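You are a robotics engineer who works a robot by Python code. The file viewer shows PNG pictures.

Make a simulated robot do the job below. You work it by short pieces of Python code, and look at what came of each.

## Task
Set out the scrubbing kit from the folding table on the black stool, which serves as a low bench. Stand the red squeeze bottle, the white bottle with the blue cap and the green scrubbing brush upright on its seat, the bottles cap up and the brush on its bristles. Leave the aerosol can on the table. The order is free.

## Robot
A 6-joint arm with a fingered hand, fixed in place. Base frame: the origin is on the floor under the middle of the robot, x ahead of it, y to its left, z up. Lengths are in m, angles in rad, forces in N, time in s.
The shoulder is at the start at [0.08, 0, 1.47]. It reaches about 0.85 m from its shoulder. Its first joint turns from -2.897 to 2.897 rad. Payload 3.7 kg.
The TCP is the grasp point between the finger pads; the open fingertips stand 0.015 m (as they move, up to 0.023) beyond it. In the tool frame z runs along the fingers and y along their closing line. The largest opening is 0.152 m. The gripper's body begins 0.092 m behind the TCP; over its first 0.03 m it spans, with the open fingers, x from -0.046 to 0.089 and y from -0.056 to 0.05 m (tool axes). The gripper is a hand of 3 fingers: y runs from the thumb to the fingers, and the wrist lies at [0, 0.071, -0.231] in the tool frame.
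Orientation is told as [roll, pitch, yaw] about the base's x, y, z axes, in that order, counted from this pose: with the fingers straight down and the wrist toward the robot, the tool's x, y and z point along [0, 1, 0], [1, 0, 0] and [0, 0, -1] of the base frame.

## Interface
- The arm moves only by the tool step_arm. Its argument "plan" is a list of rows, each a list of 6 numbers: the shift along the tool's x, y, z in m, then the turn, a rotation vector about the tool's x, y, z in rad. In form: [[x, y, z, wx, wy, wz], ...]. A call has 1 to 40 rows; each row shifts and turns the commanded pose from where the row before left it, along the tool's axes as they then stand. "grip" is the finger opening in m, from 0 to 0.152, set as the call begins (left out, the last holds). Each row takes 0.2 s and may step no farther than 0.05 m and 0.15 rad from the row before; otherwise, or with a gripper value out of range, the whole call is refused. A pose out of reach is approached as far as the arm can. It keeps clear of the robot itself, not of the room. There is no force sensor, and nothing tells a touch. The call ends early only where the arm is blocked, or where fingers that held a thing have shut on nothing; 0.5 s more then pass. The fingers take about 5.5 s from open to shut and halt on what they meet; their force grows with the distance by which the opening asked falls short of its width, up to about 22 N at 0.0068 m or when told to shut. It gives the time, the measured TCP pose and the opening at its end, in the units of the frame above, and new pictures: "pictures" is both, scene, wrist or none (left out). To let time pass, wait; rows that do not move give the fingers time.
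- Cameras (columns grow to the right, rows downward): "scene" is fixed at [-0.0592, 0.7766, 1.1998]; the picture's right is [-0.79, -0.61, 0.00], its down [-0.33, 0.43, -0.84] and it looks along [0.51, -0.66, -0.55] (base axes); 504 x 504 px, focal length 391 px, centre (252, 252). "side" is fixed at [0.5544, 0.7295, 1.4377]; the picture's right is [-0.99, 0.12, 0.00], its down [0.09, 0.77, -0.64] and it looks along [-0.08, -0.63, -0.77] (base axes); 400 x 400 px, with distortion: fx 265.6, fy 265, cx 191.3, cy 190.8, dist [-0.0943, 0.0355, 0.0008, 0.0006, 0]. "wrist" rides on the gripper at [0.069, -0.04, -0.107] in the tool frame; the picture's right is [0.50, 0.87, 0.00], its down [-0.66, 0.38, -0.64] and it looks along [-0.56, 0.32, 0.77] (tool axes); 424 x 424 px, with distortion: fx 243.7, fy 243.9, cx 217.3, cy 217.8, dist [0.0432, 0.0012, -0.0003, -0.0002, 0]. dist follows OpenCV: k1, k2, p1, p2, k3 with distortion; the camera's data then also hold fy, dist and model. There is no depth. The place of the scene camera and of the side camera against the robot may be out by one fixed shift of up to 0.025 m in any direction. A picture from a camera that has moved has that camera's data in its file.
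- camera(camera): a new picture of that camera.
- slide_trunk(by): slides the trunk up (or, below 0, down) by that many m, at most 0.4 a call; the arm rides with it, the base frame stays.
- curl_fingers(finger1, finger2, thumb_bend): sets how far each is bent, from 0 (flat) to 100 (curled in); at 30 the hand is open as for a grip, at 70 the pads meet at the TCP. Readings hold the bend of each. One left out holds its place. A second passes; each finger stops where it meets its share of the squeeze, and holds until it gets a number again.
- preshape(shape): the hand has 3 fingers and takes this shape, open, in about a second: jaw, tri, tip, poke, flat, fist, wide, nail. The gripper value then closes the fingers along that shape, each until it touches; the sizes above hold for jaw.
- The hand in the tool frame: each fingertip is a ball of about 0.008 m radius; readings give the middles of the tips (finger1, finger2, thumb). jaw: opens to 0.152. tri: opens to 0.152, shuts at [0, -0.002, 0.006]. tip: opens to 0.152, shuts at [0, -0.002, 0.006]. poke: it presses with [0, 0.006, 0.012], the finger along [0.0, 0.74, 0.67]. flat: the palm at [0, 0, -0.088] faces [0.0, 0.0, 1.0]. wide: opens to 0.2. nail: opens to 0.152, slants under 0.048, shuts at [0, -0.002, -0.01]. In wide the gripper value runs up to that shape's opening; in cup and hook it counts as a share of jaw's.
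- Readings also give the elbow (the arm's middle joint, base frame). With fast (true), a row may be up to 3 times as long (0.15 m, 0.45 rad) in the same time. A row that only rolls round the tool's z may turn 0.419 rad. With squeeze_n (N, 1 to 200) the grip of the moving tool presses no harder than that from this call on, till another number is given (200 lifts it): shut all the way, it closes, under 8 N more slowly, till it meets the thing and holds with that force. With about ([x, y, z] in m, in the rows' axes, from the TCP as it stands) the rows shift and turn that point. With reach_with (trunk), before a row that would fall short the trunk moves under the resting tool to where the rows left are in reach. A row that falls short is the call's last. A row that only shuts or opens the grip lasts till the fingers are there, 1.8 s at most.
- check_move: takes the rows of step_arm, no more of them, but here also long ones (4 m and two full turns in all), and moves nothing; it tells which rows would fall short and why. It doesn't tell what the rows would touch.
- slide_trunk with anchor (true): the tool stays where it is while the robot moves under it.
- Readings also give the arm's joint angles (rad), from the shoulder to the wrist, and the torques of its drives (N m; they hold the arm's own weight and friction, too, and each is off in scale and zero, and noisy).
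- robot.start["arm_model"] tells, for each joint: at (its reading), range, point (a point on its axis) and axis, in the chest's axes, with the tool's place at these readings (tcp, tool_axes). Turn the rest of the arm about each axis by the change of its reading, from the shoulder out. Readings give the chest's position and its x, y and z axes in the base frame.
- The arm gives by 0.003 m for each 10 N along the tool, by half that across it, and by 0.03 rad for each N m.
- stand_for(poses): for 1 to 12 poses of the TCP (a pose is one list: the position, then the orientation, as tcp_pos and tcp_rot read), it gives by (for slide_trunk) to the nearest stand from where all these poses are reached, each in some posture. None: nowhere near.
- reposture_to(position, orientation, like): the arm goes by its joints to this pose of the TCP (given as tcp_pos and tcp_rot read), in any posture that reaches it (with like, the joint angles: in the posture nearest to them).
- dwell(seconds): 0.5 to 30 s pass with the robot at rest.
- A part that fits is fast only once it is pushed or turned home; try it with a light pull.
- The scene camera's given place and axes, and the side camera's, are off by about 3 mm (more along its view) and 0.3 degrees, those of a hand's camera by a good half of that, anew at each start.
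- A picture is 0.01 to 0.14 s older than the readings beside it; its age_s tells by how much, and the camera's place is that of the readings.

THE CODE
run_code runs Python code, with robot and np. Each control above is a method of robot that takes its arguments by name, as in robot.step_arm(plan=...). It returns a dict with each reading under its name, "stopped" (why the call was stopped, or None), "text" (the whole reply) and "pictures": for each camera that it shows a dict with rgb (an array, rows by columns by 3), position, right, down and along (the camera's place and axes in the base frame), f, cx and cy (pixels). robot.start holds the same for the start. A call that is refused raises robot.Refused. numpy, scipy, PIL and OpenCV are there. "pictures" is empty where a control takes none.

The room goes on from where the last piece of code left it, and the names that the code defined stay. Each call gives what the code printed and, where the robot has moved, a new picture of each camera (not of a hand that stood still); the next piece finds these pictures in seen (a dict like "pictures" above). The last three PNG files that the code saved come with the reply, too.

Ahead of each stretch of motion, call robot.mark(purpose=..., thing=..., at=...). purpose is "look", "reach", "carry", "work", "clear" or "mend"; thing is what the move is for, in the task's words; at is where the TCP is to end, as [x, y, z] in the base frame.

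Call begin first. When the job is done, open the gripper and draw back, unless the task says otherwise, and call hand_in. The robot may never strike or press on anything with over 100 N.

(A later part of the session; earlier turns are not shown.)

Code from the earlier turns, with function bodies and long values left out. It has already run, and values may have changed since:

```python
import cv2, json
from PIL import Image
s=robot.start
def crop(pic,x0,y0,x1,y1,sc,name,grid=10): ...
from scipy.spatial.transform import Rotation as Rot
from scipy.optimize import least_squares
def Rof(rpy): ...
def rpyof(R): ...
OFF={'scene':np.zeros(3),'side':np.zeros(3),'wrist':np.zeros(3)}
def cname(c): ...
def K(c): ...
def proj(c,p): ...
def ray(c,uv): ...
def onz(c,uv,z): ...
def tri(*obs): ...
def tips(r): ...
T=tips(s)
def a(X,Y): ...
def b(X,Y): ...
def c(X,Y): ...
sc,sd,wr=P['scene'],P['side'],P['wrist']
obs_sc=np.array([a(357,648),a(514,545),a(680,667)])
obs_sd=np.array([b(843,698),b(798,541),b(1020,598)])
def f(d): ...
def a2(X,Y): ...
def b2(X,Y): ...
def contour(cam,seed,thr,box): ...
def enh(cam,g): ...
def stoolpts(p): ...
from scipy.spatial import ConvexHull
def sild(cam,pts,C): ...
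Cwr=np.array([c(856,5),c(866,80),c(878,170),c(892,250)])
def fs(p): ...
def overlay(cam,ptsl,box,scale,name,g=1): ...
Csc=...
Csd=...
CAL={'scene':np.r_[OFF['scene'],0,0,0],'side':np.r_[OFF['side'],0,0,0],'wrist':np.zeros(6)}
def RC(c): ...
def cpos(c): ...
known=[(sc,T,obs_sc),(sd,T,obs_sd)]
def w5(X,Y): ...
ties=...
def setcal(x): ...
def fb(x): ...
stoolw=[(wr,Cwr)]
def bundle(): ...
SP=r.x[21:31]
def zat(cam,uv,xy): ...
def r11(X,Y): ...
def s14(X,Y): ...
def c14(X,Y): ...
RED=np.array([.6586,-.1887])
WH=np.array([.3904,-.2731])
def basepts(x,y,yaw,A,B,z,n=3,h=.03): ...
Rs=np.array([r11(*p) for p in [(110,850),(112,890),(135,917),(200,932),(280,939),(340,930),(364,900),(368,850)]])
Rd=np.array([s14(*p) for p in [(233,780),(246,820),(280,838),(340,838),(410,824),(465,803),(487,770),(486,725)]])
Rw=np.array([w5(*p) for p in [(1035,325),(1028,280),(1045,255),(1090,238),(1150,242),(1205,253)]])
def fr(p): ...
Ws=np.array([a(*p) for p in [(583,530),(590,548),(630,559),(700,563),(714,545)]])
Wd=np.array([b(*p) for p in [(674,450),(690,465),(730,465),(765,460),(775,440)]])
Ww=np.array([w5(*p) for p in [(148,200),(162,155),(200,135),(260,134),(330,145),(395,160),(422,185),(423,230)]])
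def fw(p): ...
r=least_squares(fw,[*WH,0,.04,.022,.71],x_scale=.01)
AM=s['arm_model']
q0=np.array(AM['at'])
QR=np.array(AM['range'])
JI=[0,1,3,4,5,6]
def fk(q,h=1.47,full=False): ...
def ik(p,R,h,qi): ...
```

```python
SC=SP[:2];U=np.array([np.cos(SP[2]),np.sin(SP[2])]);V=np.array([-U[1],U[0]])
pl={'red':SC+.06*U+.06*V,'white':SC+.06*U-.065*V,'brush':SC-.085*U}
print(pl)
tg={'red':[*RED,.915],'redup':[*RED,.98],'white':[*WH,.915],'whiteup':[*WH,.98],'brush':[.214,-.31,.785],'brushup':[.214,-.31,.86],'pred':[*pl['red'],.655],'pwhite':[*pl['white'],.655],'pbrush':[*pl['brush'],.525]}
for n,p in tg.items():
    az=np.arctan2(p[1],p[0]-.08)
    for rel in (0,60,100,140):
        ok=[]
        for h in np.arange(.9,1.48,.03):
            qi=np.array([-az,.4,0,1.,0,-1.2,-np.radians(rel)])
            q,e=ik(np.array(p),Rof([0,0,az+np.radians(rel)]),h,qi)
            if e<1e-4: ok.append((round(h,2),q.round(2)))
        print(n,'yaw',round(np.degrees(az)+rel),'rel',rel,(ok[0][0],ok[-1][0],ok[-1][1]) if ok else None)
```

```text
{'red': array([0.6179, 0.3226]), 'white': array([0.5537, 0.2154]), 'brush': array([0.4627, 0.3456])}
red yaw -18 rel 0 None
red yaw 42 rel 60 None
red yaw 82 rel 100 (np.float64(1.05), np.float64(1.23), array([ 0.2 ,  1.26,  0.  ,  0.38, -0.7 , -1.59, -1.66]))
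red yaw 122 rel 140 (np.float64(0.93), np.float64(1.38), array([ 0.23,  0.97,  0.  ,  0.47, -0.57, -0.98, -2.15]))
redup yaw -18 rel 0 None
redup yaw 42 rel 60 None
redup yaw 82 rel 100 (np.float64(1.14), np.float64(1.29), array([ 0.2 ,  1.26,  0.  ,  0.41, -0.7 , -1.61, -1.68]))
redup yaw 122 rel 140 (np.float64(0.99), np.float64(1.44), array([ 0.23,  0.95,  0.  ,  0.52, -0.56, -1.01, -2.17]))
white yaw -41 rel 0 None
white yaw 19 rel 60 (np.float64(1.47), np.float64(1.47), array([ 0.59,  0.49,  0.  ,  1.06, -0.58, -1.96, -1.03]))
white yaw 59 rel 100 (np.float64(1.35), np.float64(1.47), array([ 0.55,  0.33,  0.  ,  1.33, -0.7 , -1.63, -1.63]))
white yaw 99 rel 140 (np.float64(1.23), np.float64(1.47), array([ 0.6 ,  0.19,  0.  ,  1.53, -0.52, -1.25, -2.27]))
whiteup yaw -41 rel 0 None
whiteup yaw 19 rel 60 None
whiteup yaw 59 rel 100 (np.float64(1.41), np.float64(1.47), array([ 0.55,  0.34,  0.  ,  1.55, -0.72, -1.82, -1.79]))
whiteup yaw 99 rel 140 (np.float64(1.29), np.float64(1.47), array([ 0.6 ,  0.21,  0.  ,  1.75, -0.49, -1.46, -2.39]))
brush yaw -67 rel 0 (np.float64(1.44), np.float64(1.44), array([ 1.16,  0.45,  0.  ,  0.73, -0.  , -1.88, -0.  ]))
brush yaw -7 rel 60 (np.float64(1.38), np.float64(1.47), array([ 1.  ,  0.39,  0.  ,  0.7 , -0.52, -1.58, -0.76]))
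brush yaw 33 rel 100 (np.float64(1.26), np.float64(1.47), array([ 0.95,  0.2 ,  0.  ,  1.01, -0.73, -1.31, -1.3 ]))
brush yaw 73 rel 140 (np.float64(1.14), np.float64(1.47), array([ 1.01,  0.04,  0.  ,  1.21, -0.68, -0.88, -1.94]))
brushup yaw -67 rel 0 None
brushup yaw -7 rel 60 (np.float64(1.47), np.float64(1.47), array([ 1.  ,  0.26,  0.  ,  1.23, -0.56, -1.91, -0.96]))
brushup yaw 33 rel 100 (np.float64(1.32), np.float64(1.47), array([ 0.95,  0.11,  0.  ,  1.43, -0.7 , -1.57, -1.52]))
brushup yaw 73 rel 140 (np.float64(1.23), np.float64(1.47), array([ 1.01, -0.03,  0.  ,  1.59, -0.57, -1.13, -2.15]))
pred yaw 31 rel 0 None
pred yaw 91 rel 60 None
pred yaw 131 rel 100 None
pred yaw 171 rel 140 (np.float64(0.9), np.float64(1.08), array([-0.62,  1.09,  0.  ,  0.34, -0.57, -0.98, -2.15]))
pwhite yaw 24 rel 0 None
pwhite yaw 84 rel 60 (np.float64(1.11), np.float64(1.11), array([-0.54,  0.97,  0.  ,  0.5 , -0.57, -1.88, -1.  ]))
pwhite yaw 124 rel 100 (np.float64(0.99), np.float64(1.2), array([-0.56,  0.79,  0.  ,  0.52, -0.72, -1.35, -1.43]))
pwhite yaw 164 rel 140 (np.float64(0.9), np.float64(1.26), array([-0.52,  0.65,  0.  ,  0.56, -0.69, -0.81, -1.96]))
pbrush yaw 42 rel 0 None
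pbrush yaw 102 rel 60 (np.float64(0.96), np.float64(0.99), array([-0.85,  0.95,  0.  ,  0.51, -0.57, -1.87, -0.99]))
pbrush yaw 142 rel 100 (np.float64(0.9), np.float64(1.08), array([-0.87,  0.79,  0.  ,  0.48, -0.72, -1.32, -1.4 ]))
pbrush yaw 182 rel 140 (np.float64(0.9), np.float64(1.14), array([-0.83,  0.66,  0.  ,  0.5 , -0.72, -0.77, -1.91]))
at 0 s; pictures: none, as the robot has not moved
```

```python
from scipy.interpolate import PchipInterpolator
last=s
def path(wps,start=None,vmax=.04,wmax=.13,nmin=3):
    st=start or last
    W=np.array([np.r_[st['tcp_pos'],st['tcp_rot']]]+[np.r_[w[:3],0,0,np.radians(w[3])] if len(w)==4 else np.array(w) for w in wps])
    W[:,5]=np.unwrap(W[:,5])
    d=np.maximum(np.linalg.norm(np.diff(W[:,:3],axis=0),axis=1)/vmax,np.linalg.norm(np.diff(W[:,3:],axis=0),axis=1)/wmax)+1e-6
    u=np.r_[0,np.cumsum(d)];sp=PchipInterpolator(u,W)
    n=max(nmin,int(np.ceil(u[-1])))
    while True:
        k=np.arange(n)+.5;v=np.minimum(1,np.minimum(k,n-k)/2.5);tt=np.r_[0,np.cumsum(v)]/v.sum()*u[-1]
        Q=sp(tt);rows=[]
        for p,q in zip(Q[:-1],Q[1:]):
            Ra,Rb=Rof(p[3:]),Rof(q[3:]);rows.append(np.r_[Ra.T@(q[:3]-p[:3]),Rot.from_matrix(Ra.T@Rb).as_rotvec()])
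        rows=np.array(rows)
        if np.linalg.norm(rows[:,:3],axis=1).max()<=min(.049,vmax*1.15) and np.linalg.norm(rows[:,3:],axis=1).max()<=min(.148,wmax*1.15): return rows.tolist(),Q
        n+=1
def sim(Q,h,qi=None):
    q=np.array(last['joint angles']) if qi is None else qi
    for p in Q:
        q,e=ik(p[:3],Rof(p[3:]),h,q);print(p[:3].round(3),round(np.degrees(p[5])),q.round(2),round(e,4),fk(q,h,True)[2][2].round(2))
    return q
def show(r):
    global last
    last=r
    print({k:r[k] for k in ('stopped','t','tcp_pos','tcp_rot','grip_width','bend','fingertips','joint angles','joint torques','chest position') if k in r});return r
print('toaster TL',tri((sc,a(85,142)),(sd,b(75,275))))
print('toaster TR',onz(sd,b(455,232),.9))
rows,Q=path([[.285,-.08,.802,24],[.23,-.2,.87,50],[.216,-.305,.91,65]])
sim(Q,1.47);print(robot.check_move(plan=rows)['text'])
```

```text
toaster TL (array([ 0.8318, -0.2808,  0.8884]), [0.0023, 0.0023])
toaster TR [ 0.5743 -0.2832  0.9   ]
[0.33  0.012 0.798] 0 [-0.04  0.13  0.    1.16  0.03 -1.98  0.04] 0.0 [0.16 0.   1.14]
[0.327 0.007 0.798] 2 [-0.03  0.12  0.    1.17 -0.   -1.99 -0.  ] 0.0 [0.16 0.   1.14]
[ 0.319 -0.01   0.798] 6 [ 0.01  0.09  0.    1.21 -0.08 -1.99 -0.12] 0.0 [ 0.15 -0.    1.13]
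[ 0.305 -0.039  0.8  ] 14 [ 0.08  0.04  0.    1.27 -0.22 -1.98 -0.33] 0.0 [ 0.13 -0.    1.13]
[ 0.29  -0.069  0.801] 21 [ 0.16 -0.01  0.    1.33 -0.35 -1.93 -0.55] 0.0 [ 0.11 -0.01  1.13]
[ 0.275 -0.1    0.807] 29 [ 0.25 -0.05  0.    1.41 -0.48 -1.87 -0.77] 0.0 [ 0.1  -0.    1.13]
[ 0.257 -0.132  0.825] 36 [ 0.37 -0.11  0.    1.54 -0.59 -1.81 -1.03] 0.0 [0.08 0.   1.13]
[ 0.241 -0.165  0.849] 43 [ 0.5  -0.15  0.    1.68 -0.67 -1.73 -1.3 ] 0.0 [0.07 0.01 1.13]
[ 0.23  -0.199  0.87 ] 50 [ 0.64 -0.16  0.    1.76 -0.7  -1.63 -1.54] 0.0 [0.07 0.01 1.13]
[ 0.223 -0.236  0.885] 56 [ 0.77 -0.13  0.    1.79 -0.69 -1.53 -1.76] 0.0 [0.07 0.01 1.13]
[ 0.218 -0.274  0.9  ] 61 [ 0.89 -0.08  0.    1.79 -0.64 -1.44 -1.96] 0.0 [ 0.09 -0.01  1.13]
[ 0.216 -0.297  0.907] 64 [ 0.95 -0.04  0.    1.78 -0.61 -1.4  -2.07] 0.0 [ 0.09 -0.02  1.13]
[ 0.216 -0.305  0.91 ] 65 [ 0.97 -0.02  0.    1.77 -0.6  -1.39 -2.1 ] 0.0 [ 0.1  -0.02  1.13]
every row is in reach
fingertips at the last pose, as now bent (base frame): [[0.167, -0.237, 0.904], [0.299, -0.299, 0.904], [0.18, -0.382, 0.904]]
at 0 s; pictures: scene, wrist, side
```

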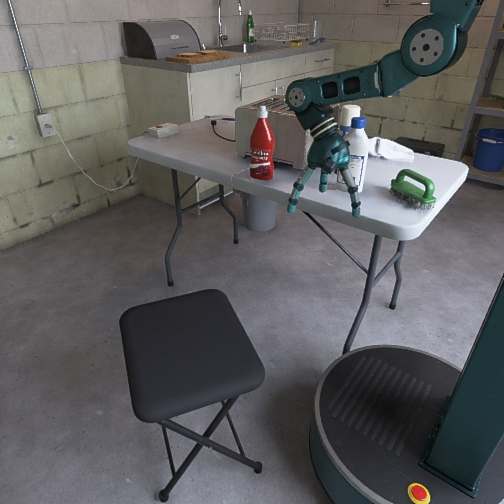

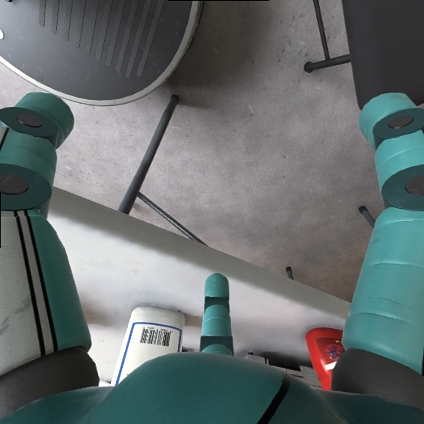

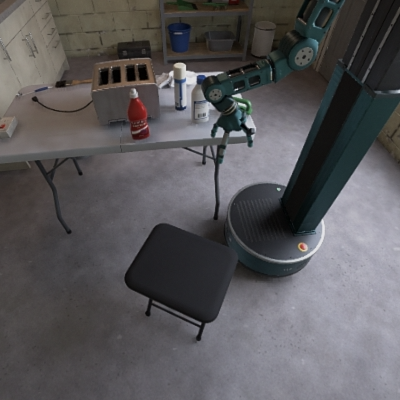

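```python
robot.mark(purpose='reach',thing='green scrubbing brush',at=[.216,-.305,.787])
r1=show(robot.step_arm(plan=rows,grip=.09))
def pics(): 
    o={}
    for n in ('scene','side','wrist'): o.update(robot.camera(camera=n)['pictures'])
    return o
P1=pics()
overlay(P1['scene'],tips(r1),(360,90,470,220),8,'a.png')
overlay(P1['side'],tips(r1),(200,50,280,130),12,'b.png',1.4)
crop(P1['wrist'],0,0,424,424,2.5,'c.png',20)
```

```text
{'stopped': None, 't': 2.9, 'tcp_pos': [0.2153, -0.3071, 0.9128], 'tcp_rot': [-0.002, 0.0, 1.135], 'grip_width': 0.0904, 'bend': [47.0, 46.0, 47.0], 'fingertips': [[0.0458, 0.0259, 0.0066], [-0.0461, 0.0255, 0.0062], [0.0007, -0.053, 0.0067]], 'joint angles': [0.977, -0.019, 0.0, 1.778, -0.593, -1.386, -2.112], 'joint torques': [-0.02, 5.3, 0.37, 4.68, -0.51, 0.51, -0.02], 'chest position': [0.0007, -0.0001, 1.47]}
at 3 s; pictures: scene, wrist, side, a.png, b.png, c.png
```

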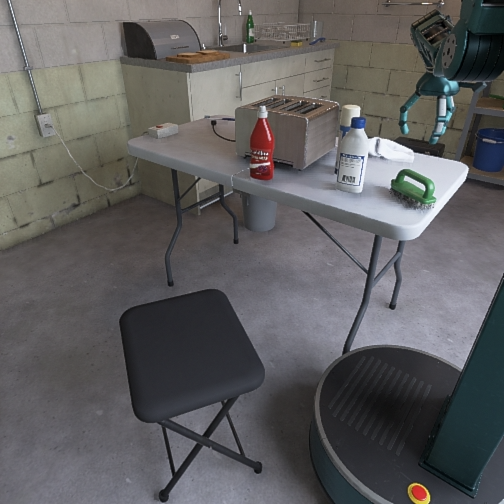

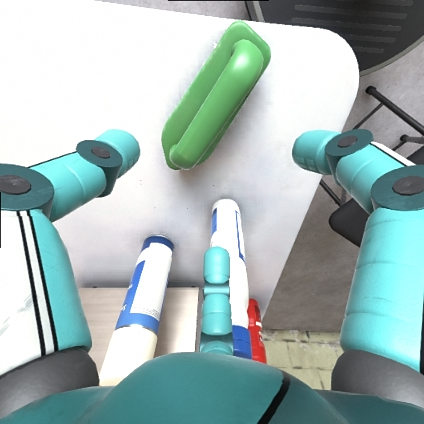

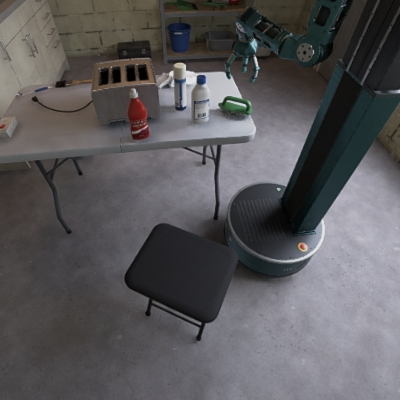

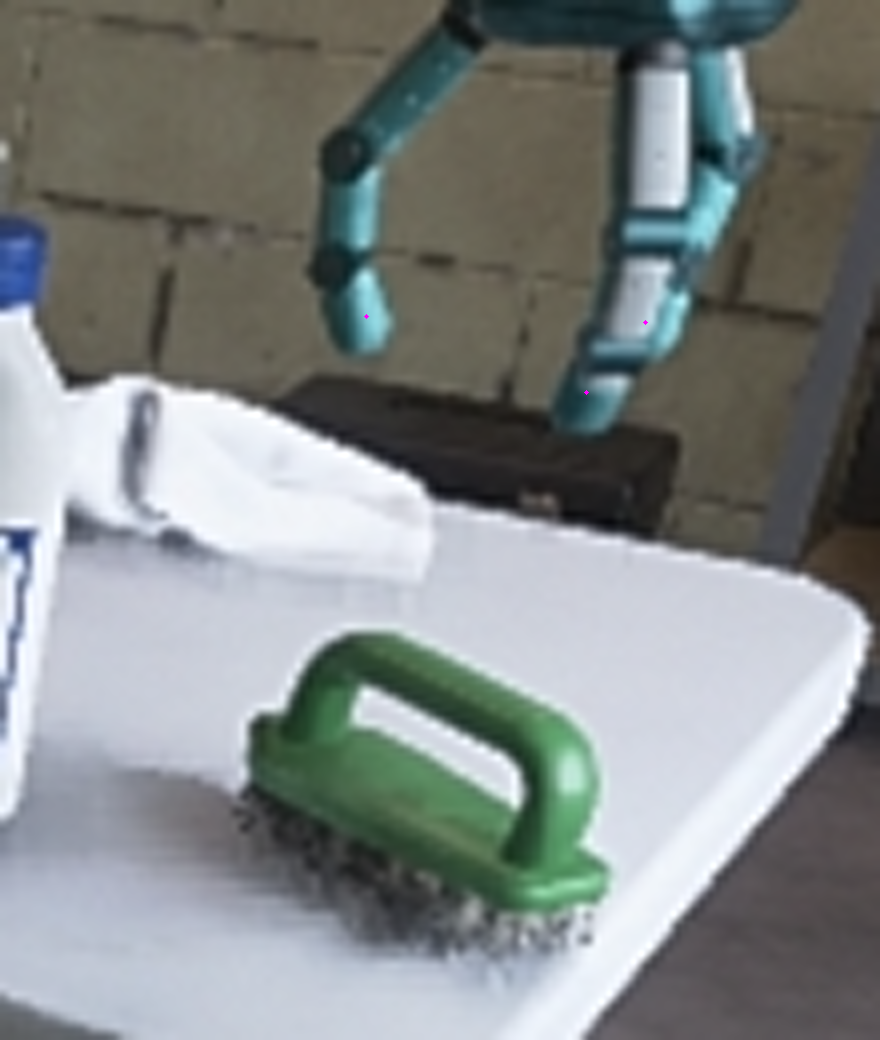

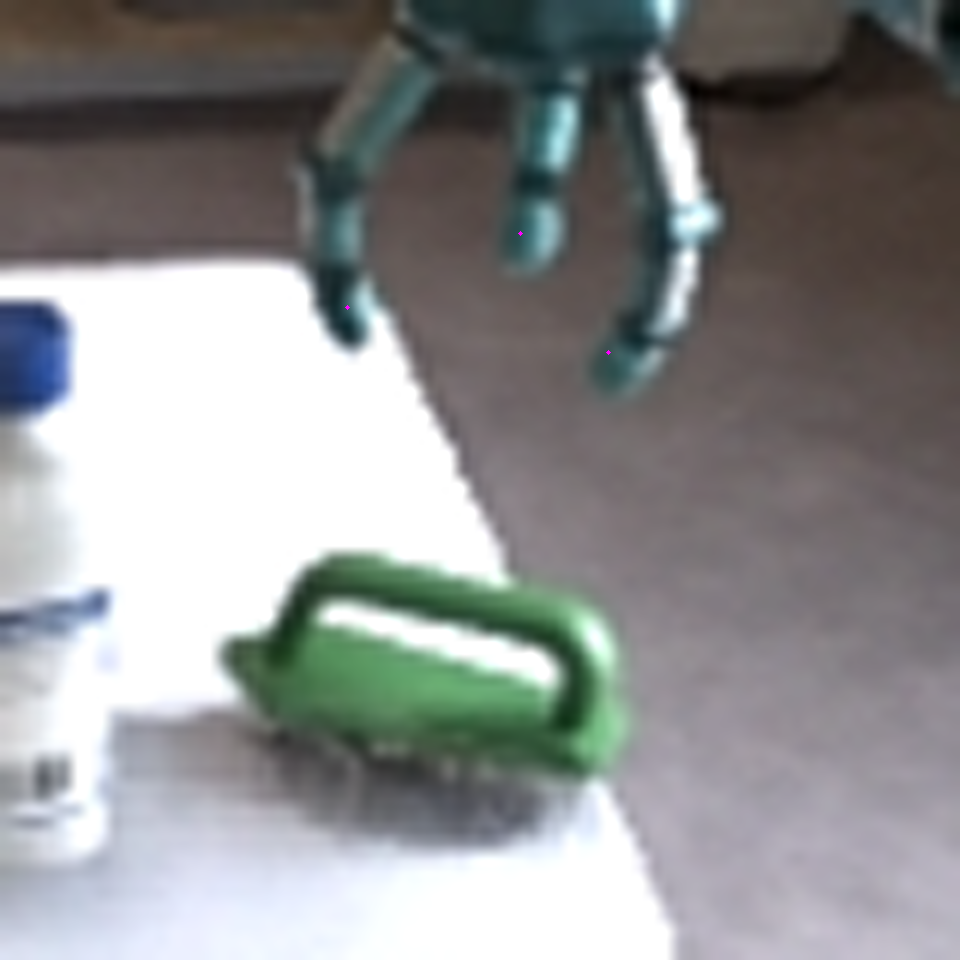

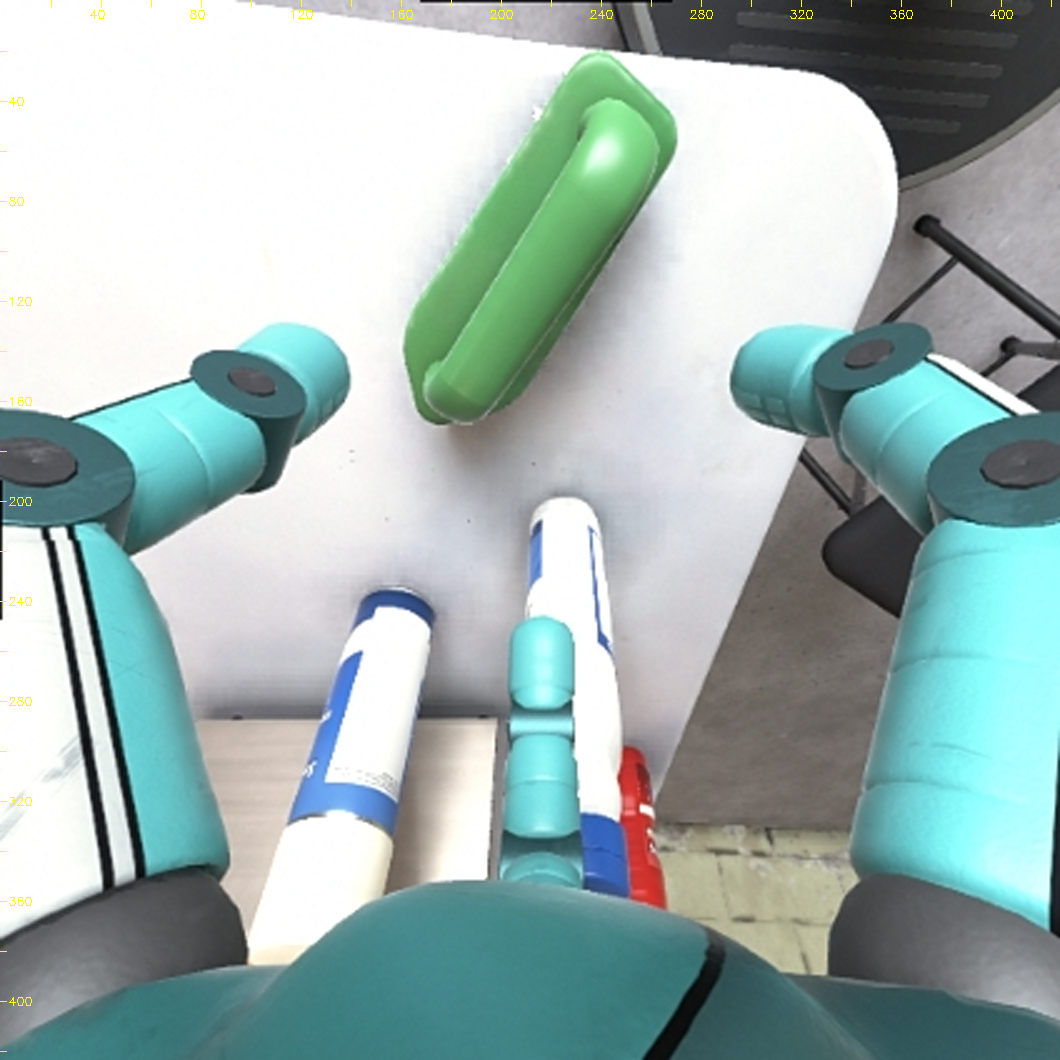

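```python
rr=robot.camera(camera='wrist');print(rr['text'],{k:v for k,v in rr['pictures']['wrist'].items() if k!='rgb'})
print(np.array(r1['tcp_pos'])+Rof(r1['tcp_rot'])@(Rof(s['tcp_rot']).T@(wr['position']-s['tcp_pos'])))
def a8(X,Y): return (360+X/8-.5,90+Y/8-.5)
def b12(X,Y): return (200+X/12-.5,50+Y/12-.5)
w1=P1['wrist']
print('stool foot via wrist',onz(w1,c(926,227),.013),onz(sc,a2(632,790),.013))
print('table foot via wrist',onz(w1,c(1011,347),.013))
crop(P1['scene'],325,110,380,200,11,'a.png',5)
crop(enh(P1['side'],1.4),180,65,220,130,15,'b.png',5)
crop(w1,140,10,290,180,6,'c.png',10)
```

```text
taken {'position': array([ 0.1359, -0.3148,  1.0179]), 'right': array([-0.0886,  0.996 , -0.0016]), 'down': array([0.7606, 0.0687, 0.6455]), 'along': array([ 0.6431,  0.0559, -0.7638]), 'f': 243.7, 'cx': 217.3, 'cy': 217.8, 'fy': 243.9, 'dist': array([ 0.0432,  0.0012, -0.0003, -0.0002,  0.    ]), 'model': 'radial', 'age_s': 0.04}
[ 0.137  -0.3158  1.0189]
stool foot via wrist [0.3212 0.2658 0.013 ] [0.3227 0.2669 0.013 ]
table foot via wrist [0.4841 0.4928 0.013 ]
at 3 s; pictures: a.png, b.png, c.png
```

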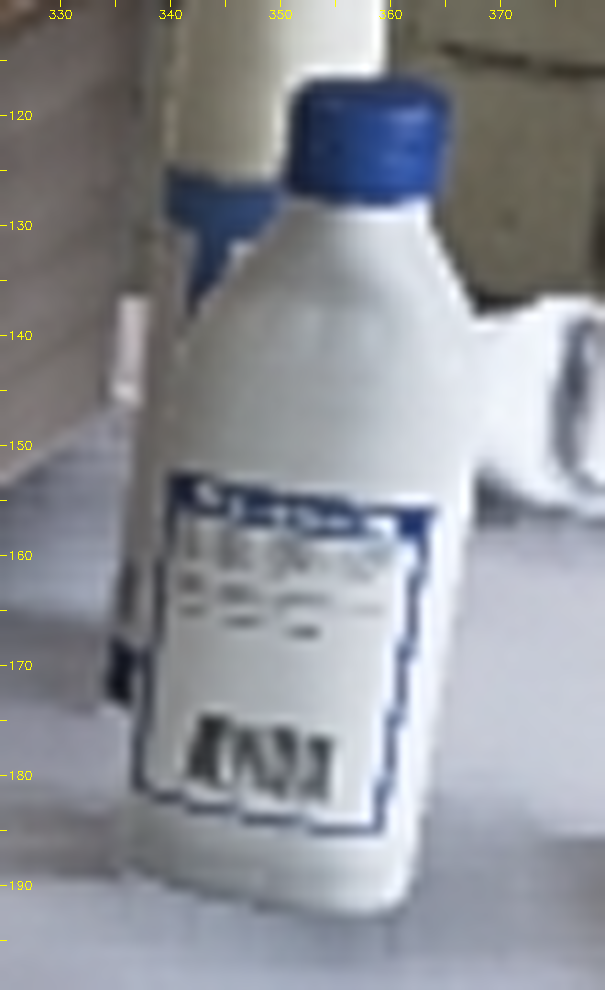

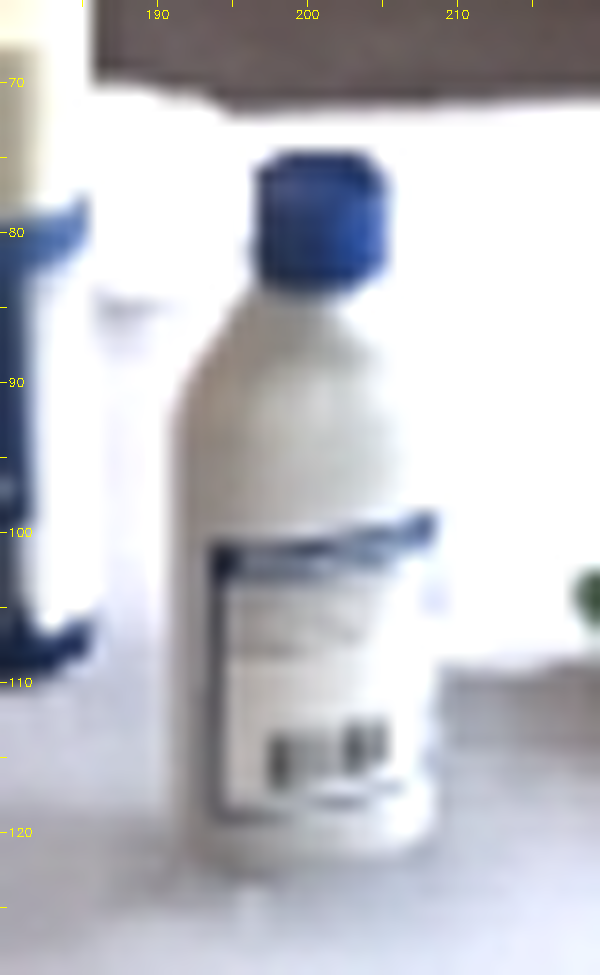

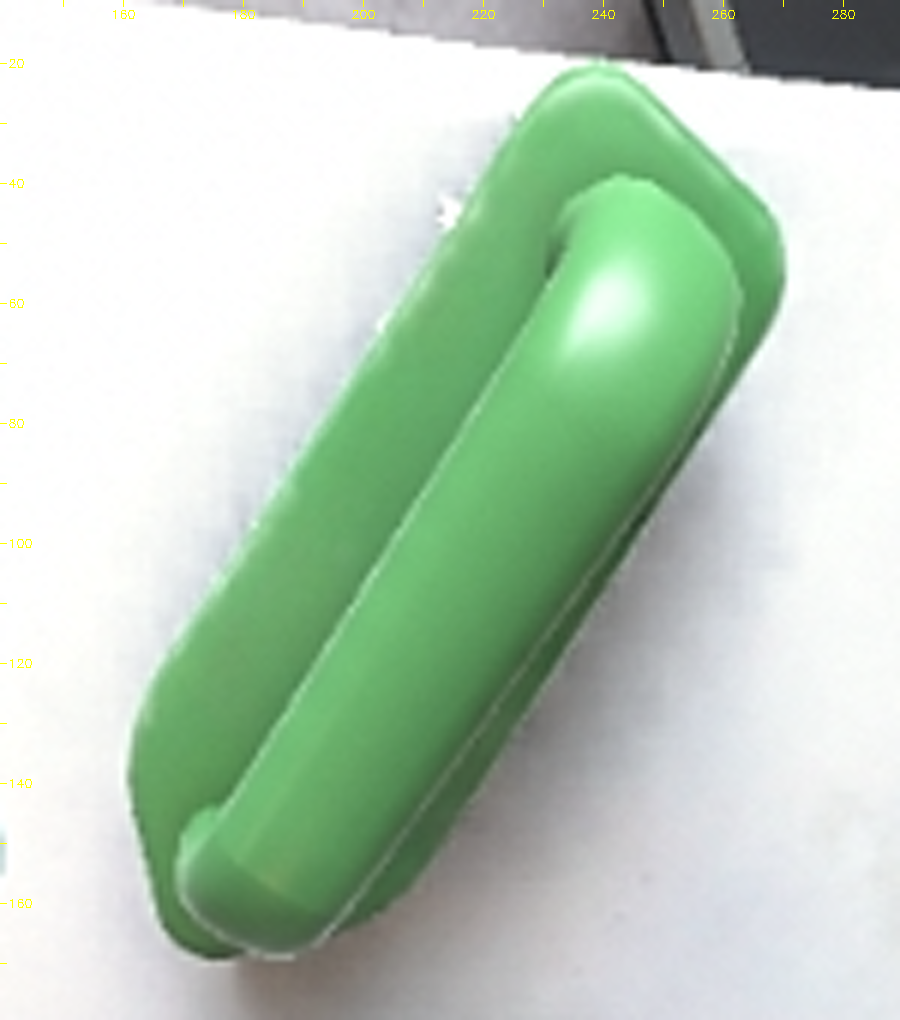

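```python
T1=tips(r1)+[-.0005,.0005,-.0005]
known+=[(sc,T1[:2],np.array([a8(582,408),a8(362,330)])),(sd,T1,np.array([b12(616,368),b12(347,322),b12(528,245)]))]
ties[0][0].append((w1,c(1011,347)));ties.append(([(w1,c(926,227)),(sc,a2(632,790))],.013))
r=bundle();SP=r.x[21:31]
def w6(X,Y): return (140+X/6-.5,10+Y/6-.5)
def barpts(p):
    y,z,yaw,wy,wz=p;t=np.linspace(0,2*np.pi,40,endpoint=False)
    o=[np.c_[np.full(40,L),wy*np.cos(t),wz*np.sin(t)] for L in(-.07,.07)]
    return np.vstack(o)@Rot.from_euler('z',yaw).as_matrix().T+[.21,y,z]
Hw=np.array([w6(*p) for p in [(500,370),(400,535),(300,695),(240,790),(690,445),(600,578),(500,713),(390,858)]])
Hs=np.array([c14(*p) for p in [(520,212),(620,262),(720,316),(460,303),(560,352),(650,396)]])
Hd=np.array([b12(*p) for p in [(400,556),(480,574),(380,603),(450,620),(520,640)]])
def fh(p):
    q=barpts(p);return np.r_[sild(w1,q,Hw),sild(sc,q,Hs),sild(sd,q,Hd)]
r=least_squares(fh,[-.305,.785,-.43,.012,.009],x_scale=.01);print(r.x,np.degrees(r.x[2]),r.fun.round(1));HB=r.x
print('ends',onz(w1,w6(665,195),.772),onz(w1,w6(225,942),.78))
print('plate',[onz(w1,w6(*p),.746) for p in [(595,60),(785,250),(185,950),(130,770),(410,895)]])
print('plate tip',tri((w1,w6(185,950)),(sd,b12(224,652))))
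print('plate corner',tri((w1,w6(783,245)),(sd,b12(598,768)),(sc,c14(730,665))))
```

```text
{'scene': array([ 0.0046,  0.0095,  0.0018, -0.0032, -0.001 ,  0.0024]), 'side': array([ 0.0036,  0.0133,  0.0043, -0.0031, -0.0035,  0.0042]), 'wrist': array([ 0.0019,  0.0007, -0.002 ,  0.0001, -0.0009, -0.001 ])} 
stool [ 0.5356  0.3038 -0.538   0.195   0.1591  0.0473  0.4514  0.0239  0.0292
  0.0225] [0.0019 0.0021 0.0044 0.0014 0.0009 0.0025 0.0039 0.0078 0.0041 0.0059] 
 [[ 0.4858  0.4968  0.0115]
 [ 0.2795 -0.1895  0.0117]
 [ 1.2141 -0.1915  0.0126]
 [ 0.6614 -0.1898  0.9352]
 [ 0.3917 -0.2757  0.9257]
 [ 0.4691 -0.3878  0.9273]
 [ 0.3873 -0.2546  0.7538]
 [ 0.6474 -0.1773  0.7468]
 [ 0.3213  0.2679  0.0123]] 0.4472094766176053 1.2869115052100142
[-0.3102  0.7869 -0.5337  0.0135  0.0086] -30.57737133800431 [ 0.3 -0.1 -0.1 -0.1 -0.3  0.6  0.2 -0.5  0.1  0.1 -0.2  0.4  0.2 -0.
  0.   0.1 -0.4 -0.4 -0.1]
ends [ 0.1544 -0.2843  0.772 ] [ 0.2679 -0.3454  0.78  ]
plate [array([ 0.1423, -0.294 ,  0.746 ]), array([ 0.1615, -0.2617,  0.746 ]), array([ 0.2893, -0.3583,  0.746 ]), array([ 0.2519, -0.3673,  0.746 ]), array([ 0.2727, -0.3124,  0.746 ])]
plate tip (array([ 0.2909, -0.3583,  0.7401]), [0.0018, 0.0018])
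plate corner (array([ 0.1605, -0.2619,  0.7412]), [0.0011, 0.0017, 0.0025])
at 3 s; pictures: none, as the robot has not moved
```

```python
robot.mark(purpose='reach',thing='green scrubbing brush',at=[.2165,-.3065,.792])
show(robot.slide_trunk(by=-.09))
rows,Q=path([[.2165,-.3065,.792,59.5]],vmax=.02)
r2=show(robot.step_arm(plan=rows,grip=.07))
P2=pics()
overlay(P2['scene'],tips(r2),(360,120,470,220),9,'a.png')
overlay(P2['side'],tips(r2),(200,60,280,130),12,'b.png',1.4)
overlay(P2['wrist'],np.vstack([tips(r2),barpts(HB)[:40]*.7+barpts(HB)[40:]*.3,barpts(HB)[:40]*.3+barpts(HB)[40:]*.7]),(0,0,424,424),2.5,'c.png')
```

```text
{'stopped': None, 't': 4.5, 'tcp_pos': [0.2148, -0.3067, 0.8229], 'tcp_rot': [-0.006, 0.003, 1.135], 'grip_width': 0.0904, 'bend': [47.0, 46.0, 47.0], 'fingertips': [[0.0458, 0.0259, 0.0066], [-0.0461, 0.0255, 0.0062], [0.0007, -0.053, 0.0067]], 'joint angles': [0.974, -0.019, 0.0, 1.778, -0.595, -1.386, -2.108], 'joint torques': [-0.12, 6.0, 0.36, 4.28, -0.44, 0.53, -0.01], 'chest position': [-0.0011, -0.0007, 1.3796]}
{'stopped': None, 't': 5.9, 'tcp_pos': [0.2167, -0.3049, 0.7902], 'tcp_rot': [0.003, -0.004, 1.041], 'grip_width': 0.0655, 'bend': [53.0, 53.0, 53.0], 'fingertips': [[0.0356, 0.0201, 0.0059], [-0.0353, 0.0211, 0.0061], [-0.0002, -0.0408, 0.0057]], 'joint angles': [0.958, 0.003, 0.0, 1.634, -0.639, -1.356, -1.951], 'joint torques': [-0.6, 6.5, 0.38, 4.14, -0.53, 0.41, -0.03], 'chest position': [-0.0011, -0.0007, 1.3796]}
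at 6 s; pictures: scene, wrist, side, a.png, b.png, c.png
```

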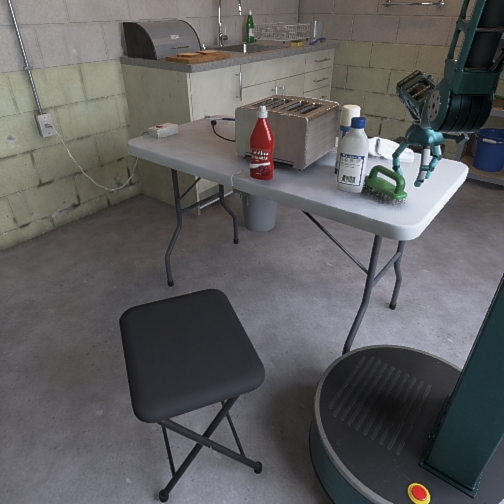

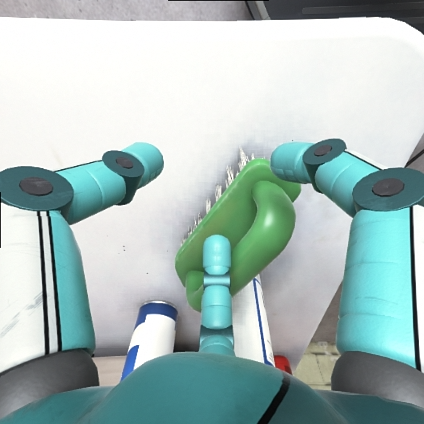

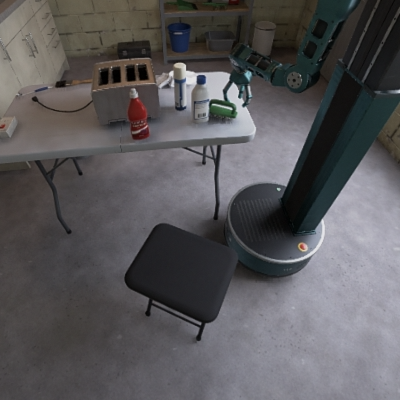

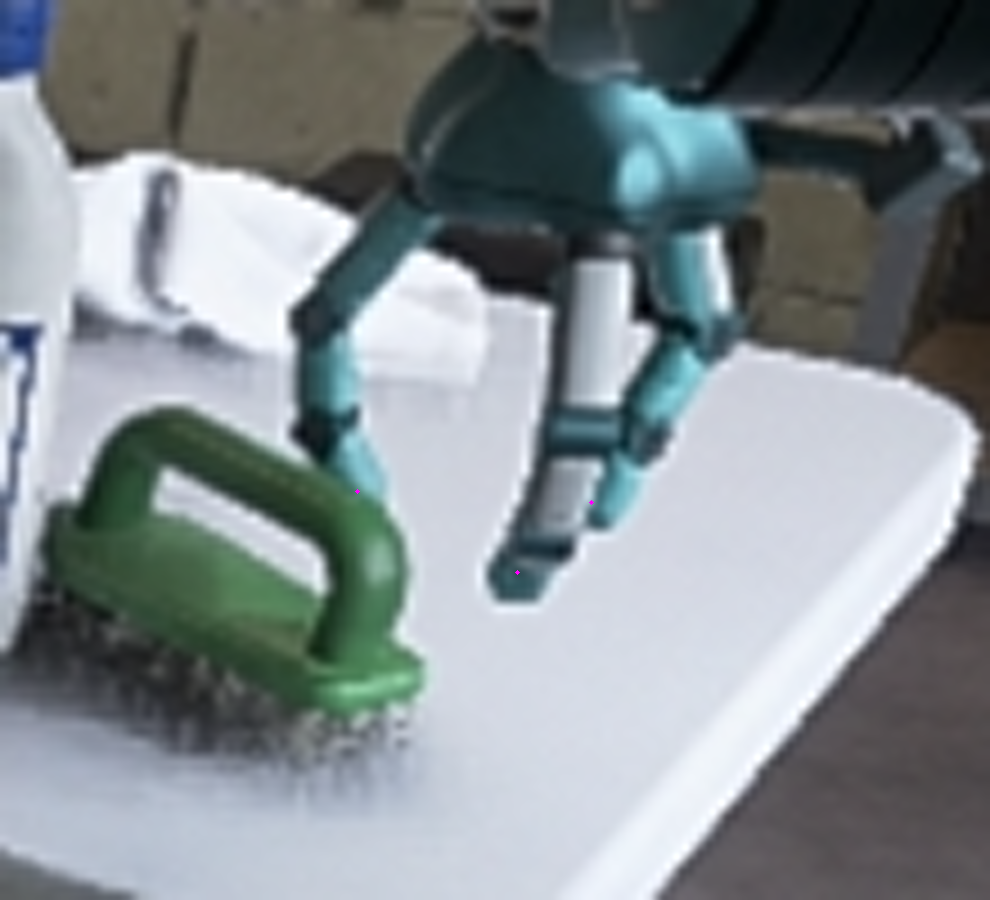

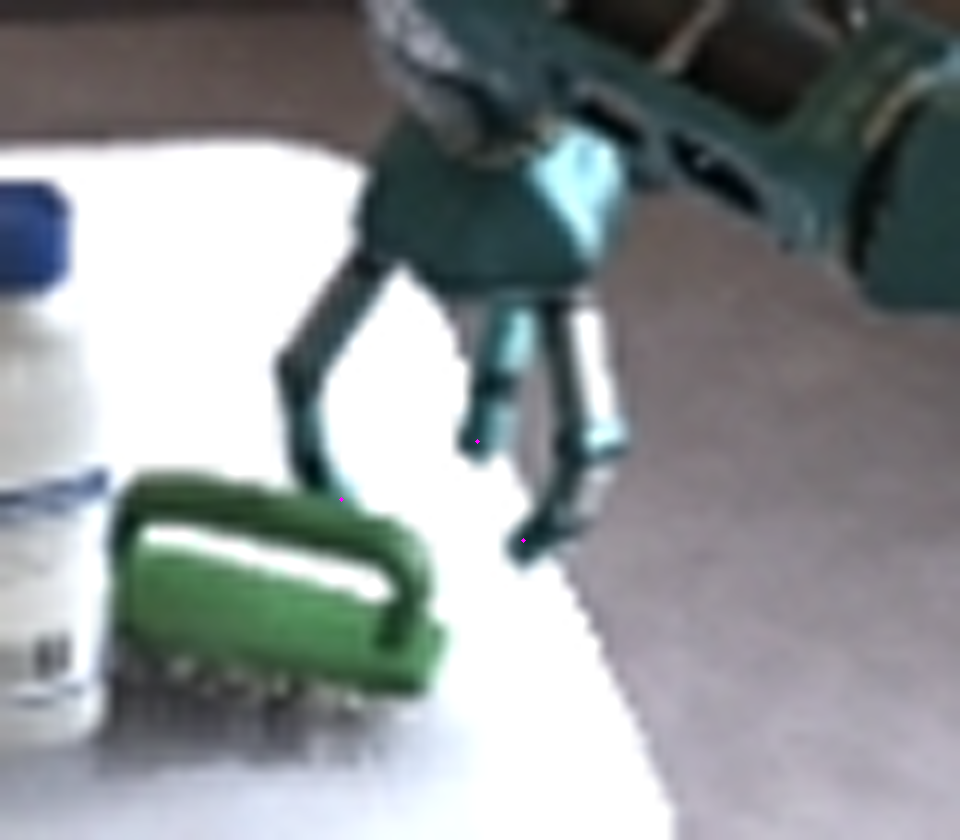

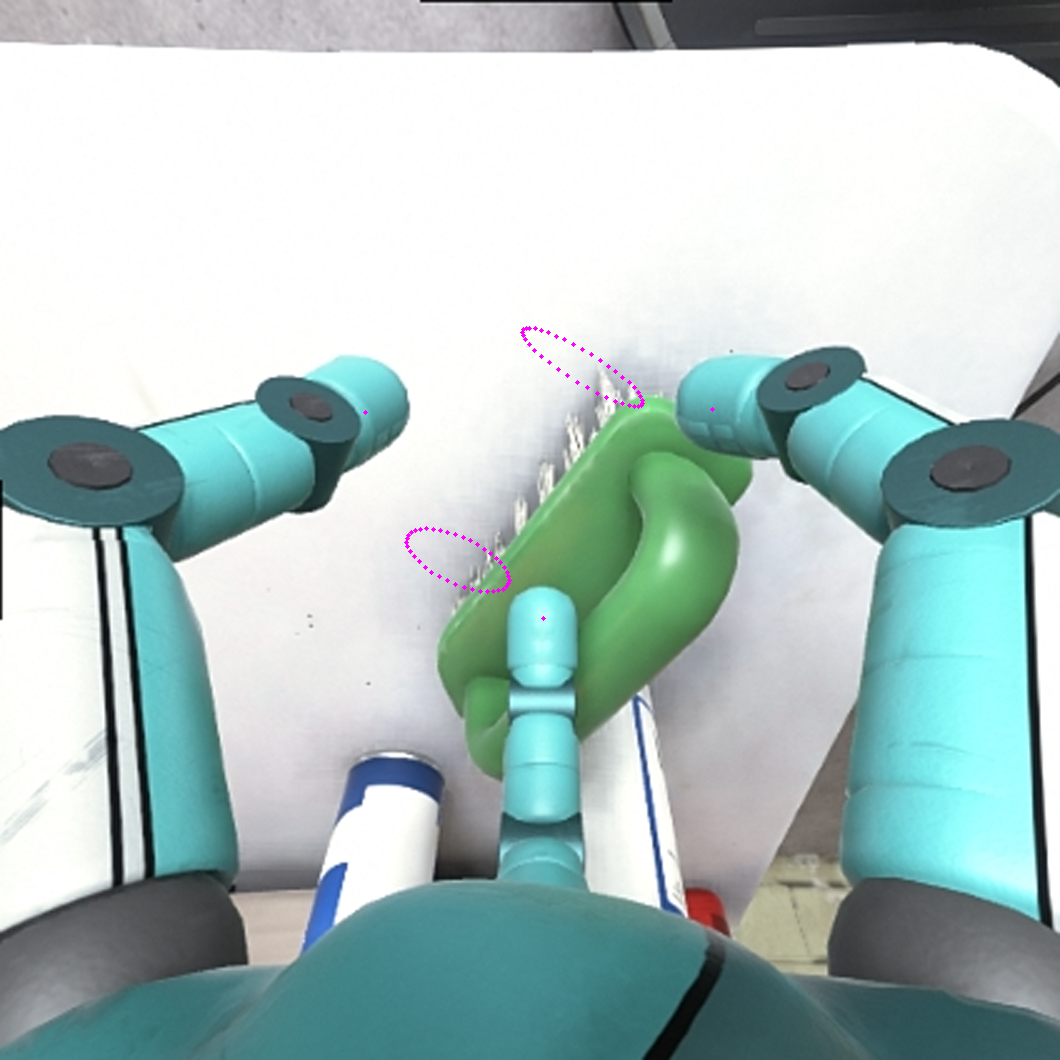

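```python
P2b=pics();w2=P2b['wrist']
print([float(np.abs(P2b[k]['rgb'].astype(float)-P2[k]['rgb']).mean()) for k in P2])
crop(P2b['scene'],330,140,440,215,10,'a.png',5)
crop(enh(P2b['side'],1.2),185,70,260,130,14,'b.png',5)
crop(w2,160,140,320,320,6,'c.png',10)
```

```text
[0.8017710170487948, 0.7981375, 5.471809362762549]
at 6 s; pictures: a.png, b.png, c.png
```

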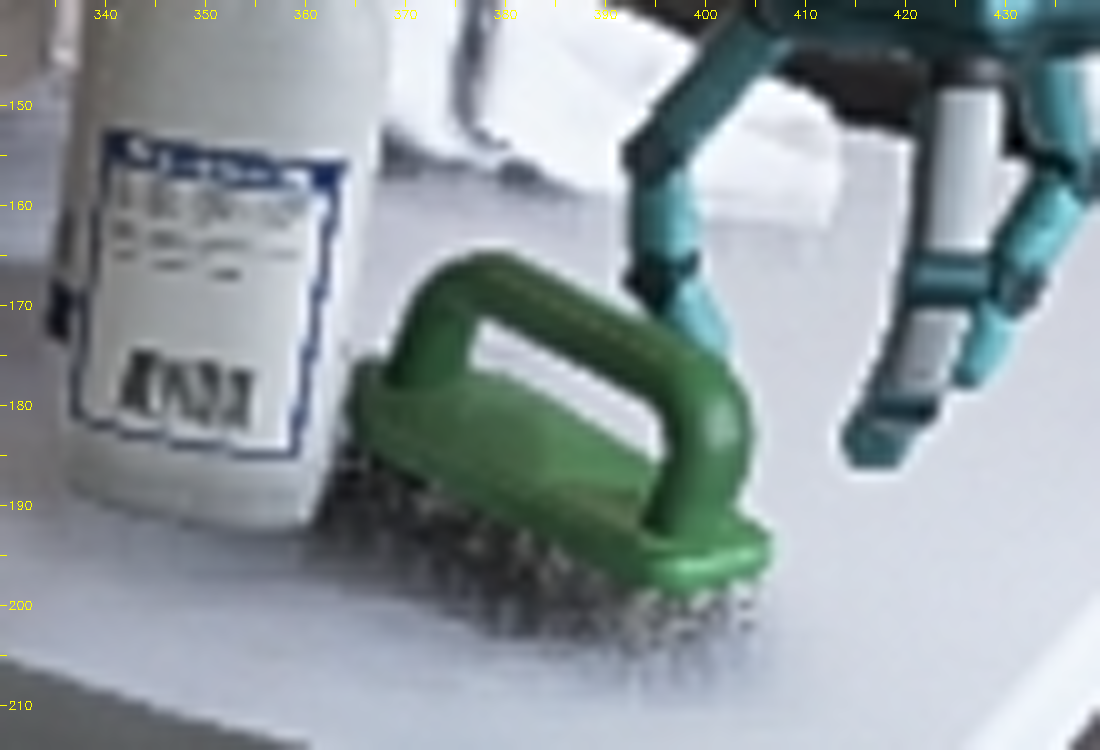

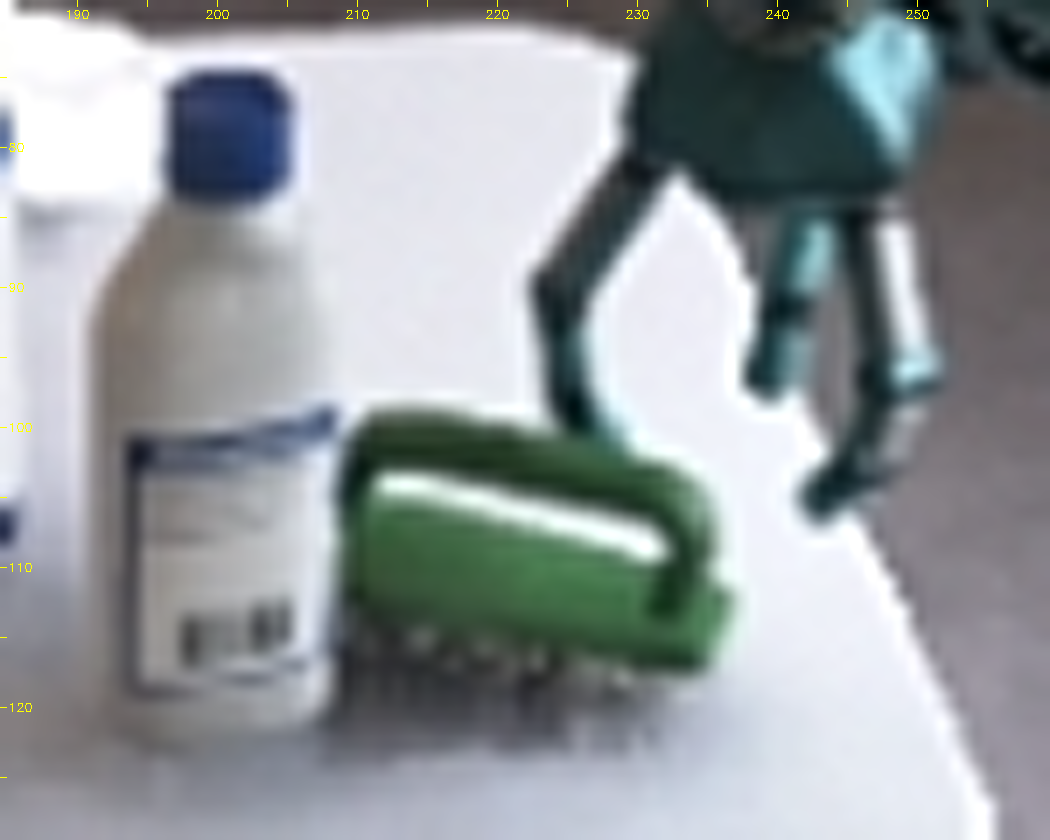

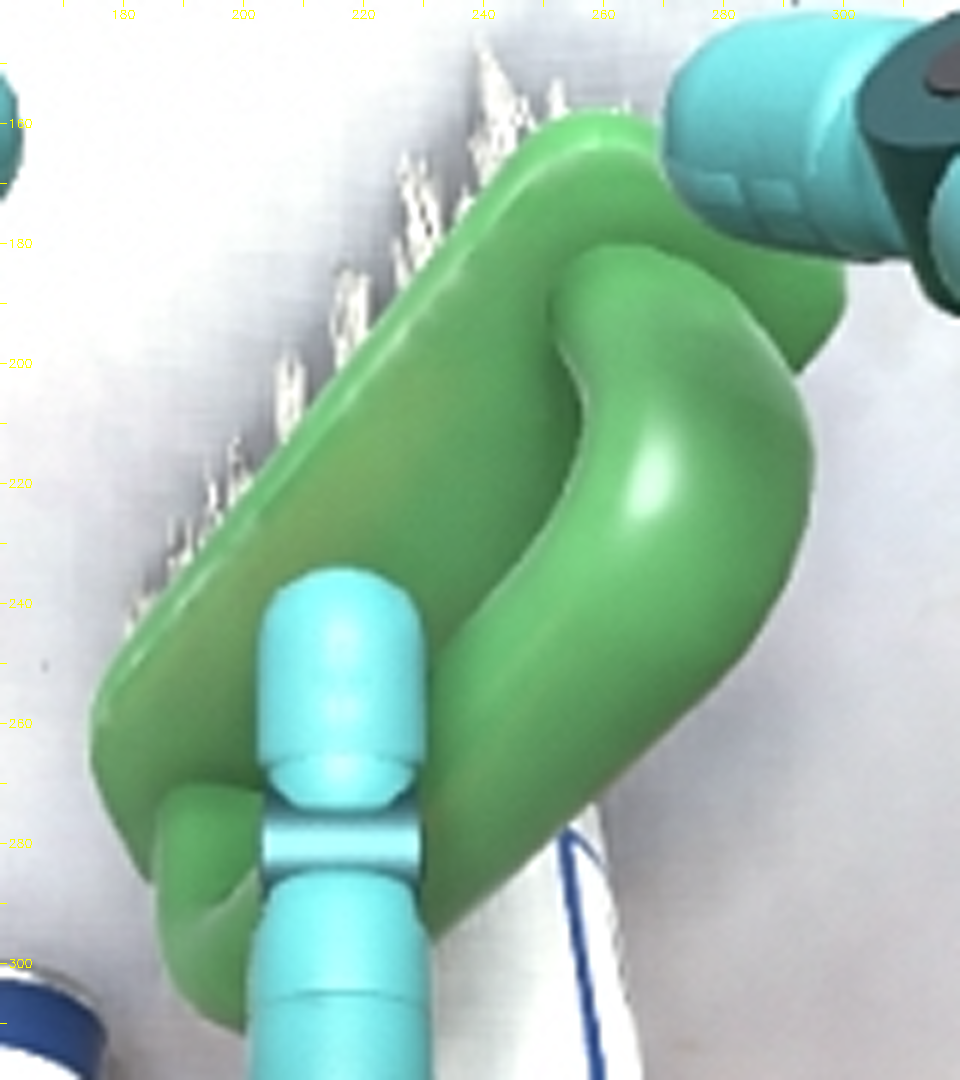

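```python
def a10(X,Y): return (330+X/10-.5,140+Y/10-.5)
def b14(X,Y): return (185+X/14-.5,70+Y/14-.5)
def w6b(X,Y): return (160+X/6-.5,140+Y/6-.5)
Hw2=np.array([w6b(*p) for p in [(500,582),(440,645),(680,722),(590,802),(510,873),(445,932)]])
Hs2=np.array([a10(*p) for p in [(540,264),(600,292),(650,315),(500,325),(570,358),(640,391)]])
Hd2=np.array([b14(*p) for p in [(470,414),(540,432),(650,458),(420,476),(500,490),(620,516)]])
def fh(p):
    q=barpts(p);return np.r_[sild(w2,q,Hw2),sild(sc,q,Hs2),sild(sd,q,Hd2),(p[3:]-HB[3:])/.001]
r=least_squares(fh,HB+[.05,0,0,0,0],x_scale=.01);print(r.x,np.degrees(r.x[2]),r.fun.round(1));HB2=r.x
cn=tri((w2,w6b(845,285)),(sd,b14(703,662)),(sc,a10(690,583)));print('corner',cn)
print('shift scene',onz(sc,a10(690,583),.7412)-onz(sc,c14(730,665),.7412),onz(sc,a10(365,358),.745)-onz(sc,c14(243,340),.745))
print('shift wrist',onz(w2,w6b(90,745),.743)-onz(w1,w6(130,770),.743),onz(w2,w6b(590,108),.741)-onz(w1,w6(595,60),.741))
CAMT=Rof(s['tcp_rot']).T@(wr['position']-s['tcp_pos']);CAMR=Rof(s['tcp_rot']).T@np.array([wr['right'],wr['down'],wr['along']]).T
def tcpnow(w):
    R=np.array([w['right'],w['down'],w['along']]).T@CAMR.T;return {'tcp_pos':w['position']-R@CAMT,'tcp_rot':rpyof(R)}
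n2=tcpnow(w2);print(n2)
for nm,o in [('knuckle',((sc,a10(655,155)),(sd,b14(560,283)))),('distal',((sc,a10(660,283)),(sd,b14(573,405)))),('base',((sc,a10(770,25)),(sd,b14(645,165))))]:
    p=tri(*o)[0];print(nm,p,Rof(n2['tcp_rot']).T@(p-n2['tcp_pos']))
```

```text
[-0.2707  0.7939 -0.2654  0.0119  0.0103] -15.203789156430474 [-3.6  1.3  2.2 -3.5 -4.9  6.8  6.9  0.4 -2.9  8.9  2.6  2.6  6.8  1.7
 -2.2  9.9  4.1  2.2 -1.6  1.7]
corner (array([ 0.2336, -0.243 ,  0.7419]), [0.0039, 0.0025, 0.0052])
shift scene [0.0698 0.0208 0.    ] [0.0735 0.0221 0.    ]
shift wrist [0.0716 0.0214 0.    ] [0.0718 0.018  0.    ]
{'tcp_pos': array([ 0.2162, -0.3041,  0.789 ]), 'tcp_rot': array([ 0.0036, -0.0023,  1.0392])}
knuckle [ 0.2799 -0.3073  0.8374] [-0.0564  0.0296 -0.0485]
distal [ 0.2716 -0.3033  0.7999] [-0.0473  0.0288 -0.011 ]
base [ 0.2568 -0.3068  0.8777] [-0.036   0.0184 -0.0888]
at 6 s; pictures: none, as the robot has not moved
```

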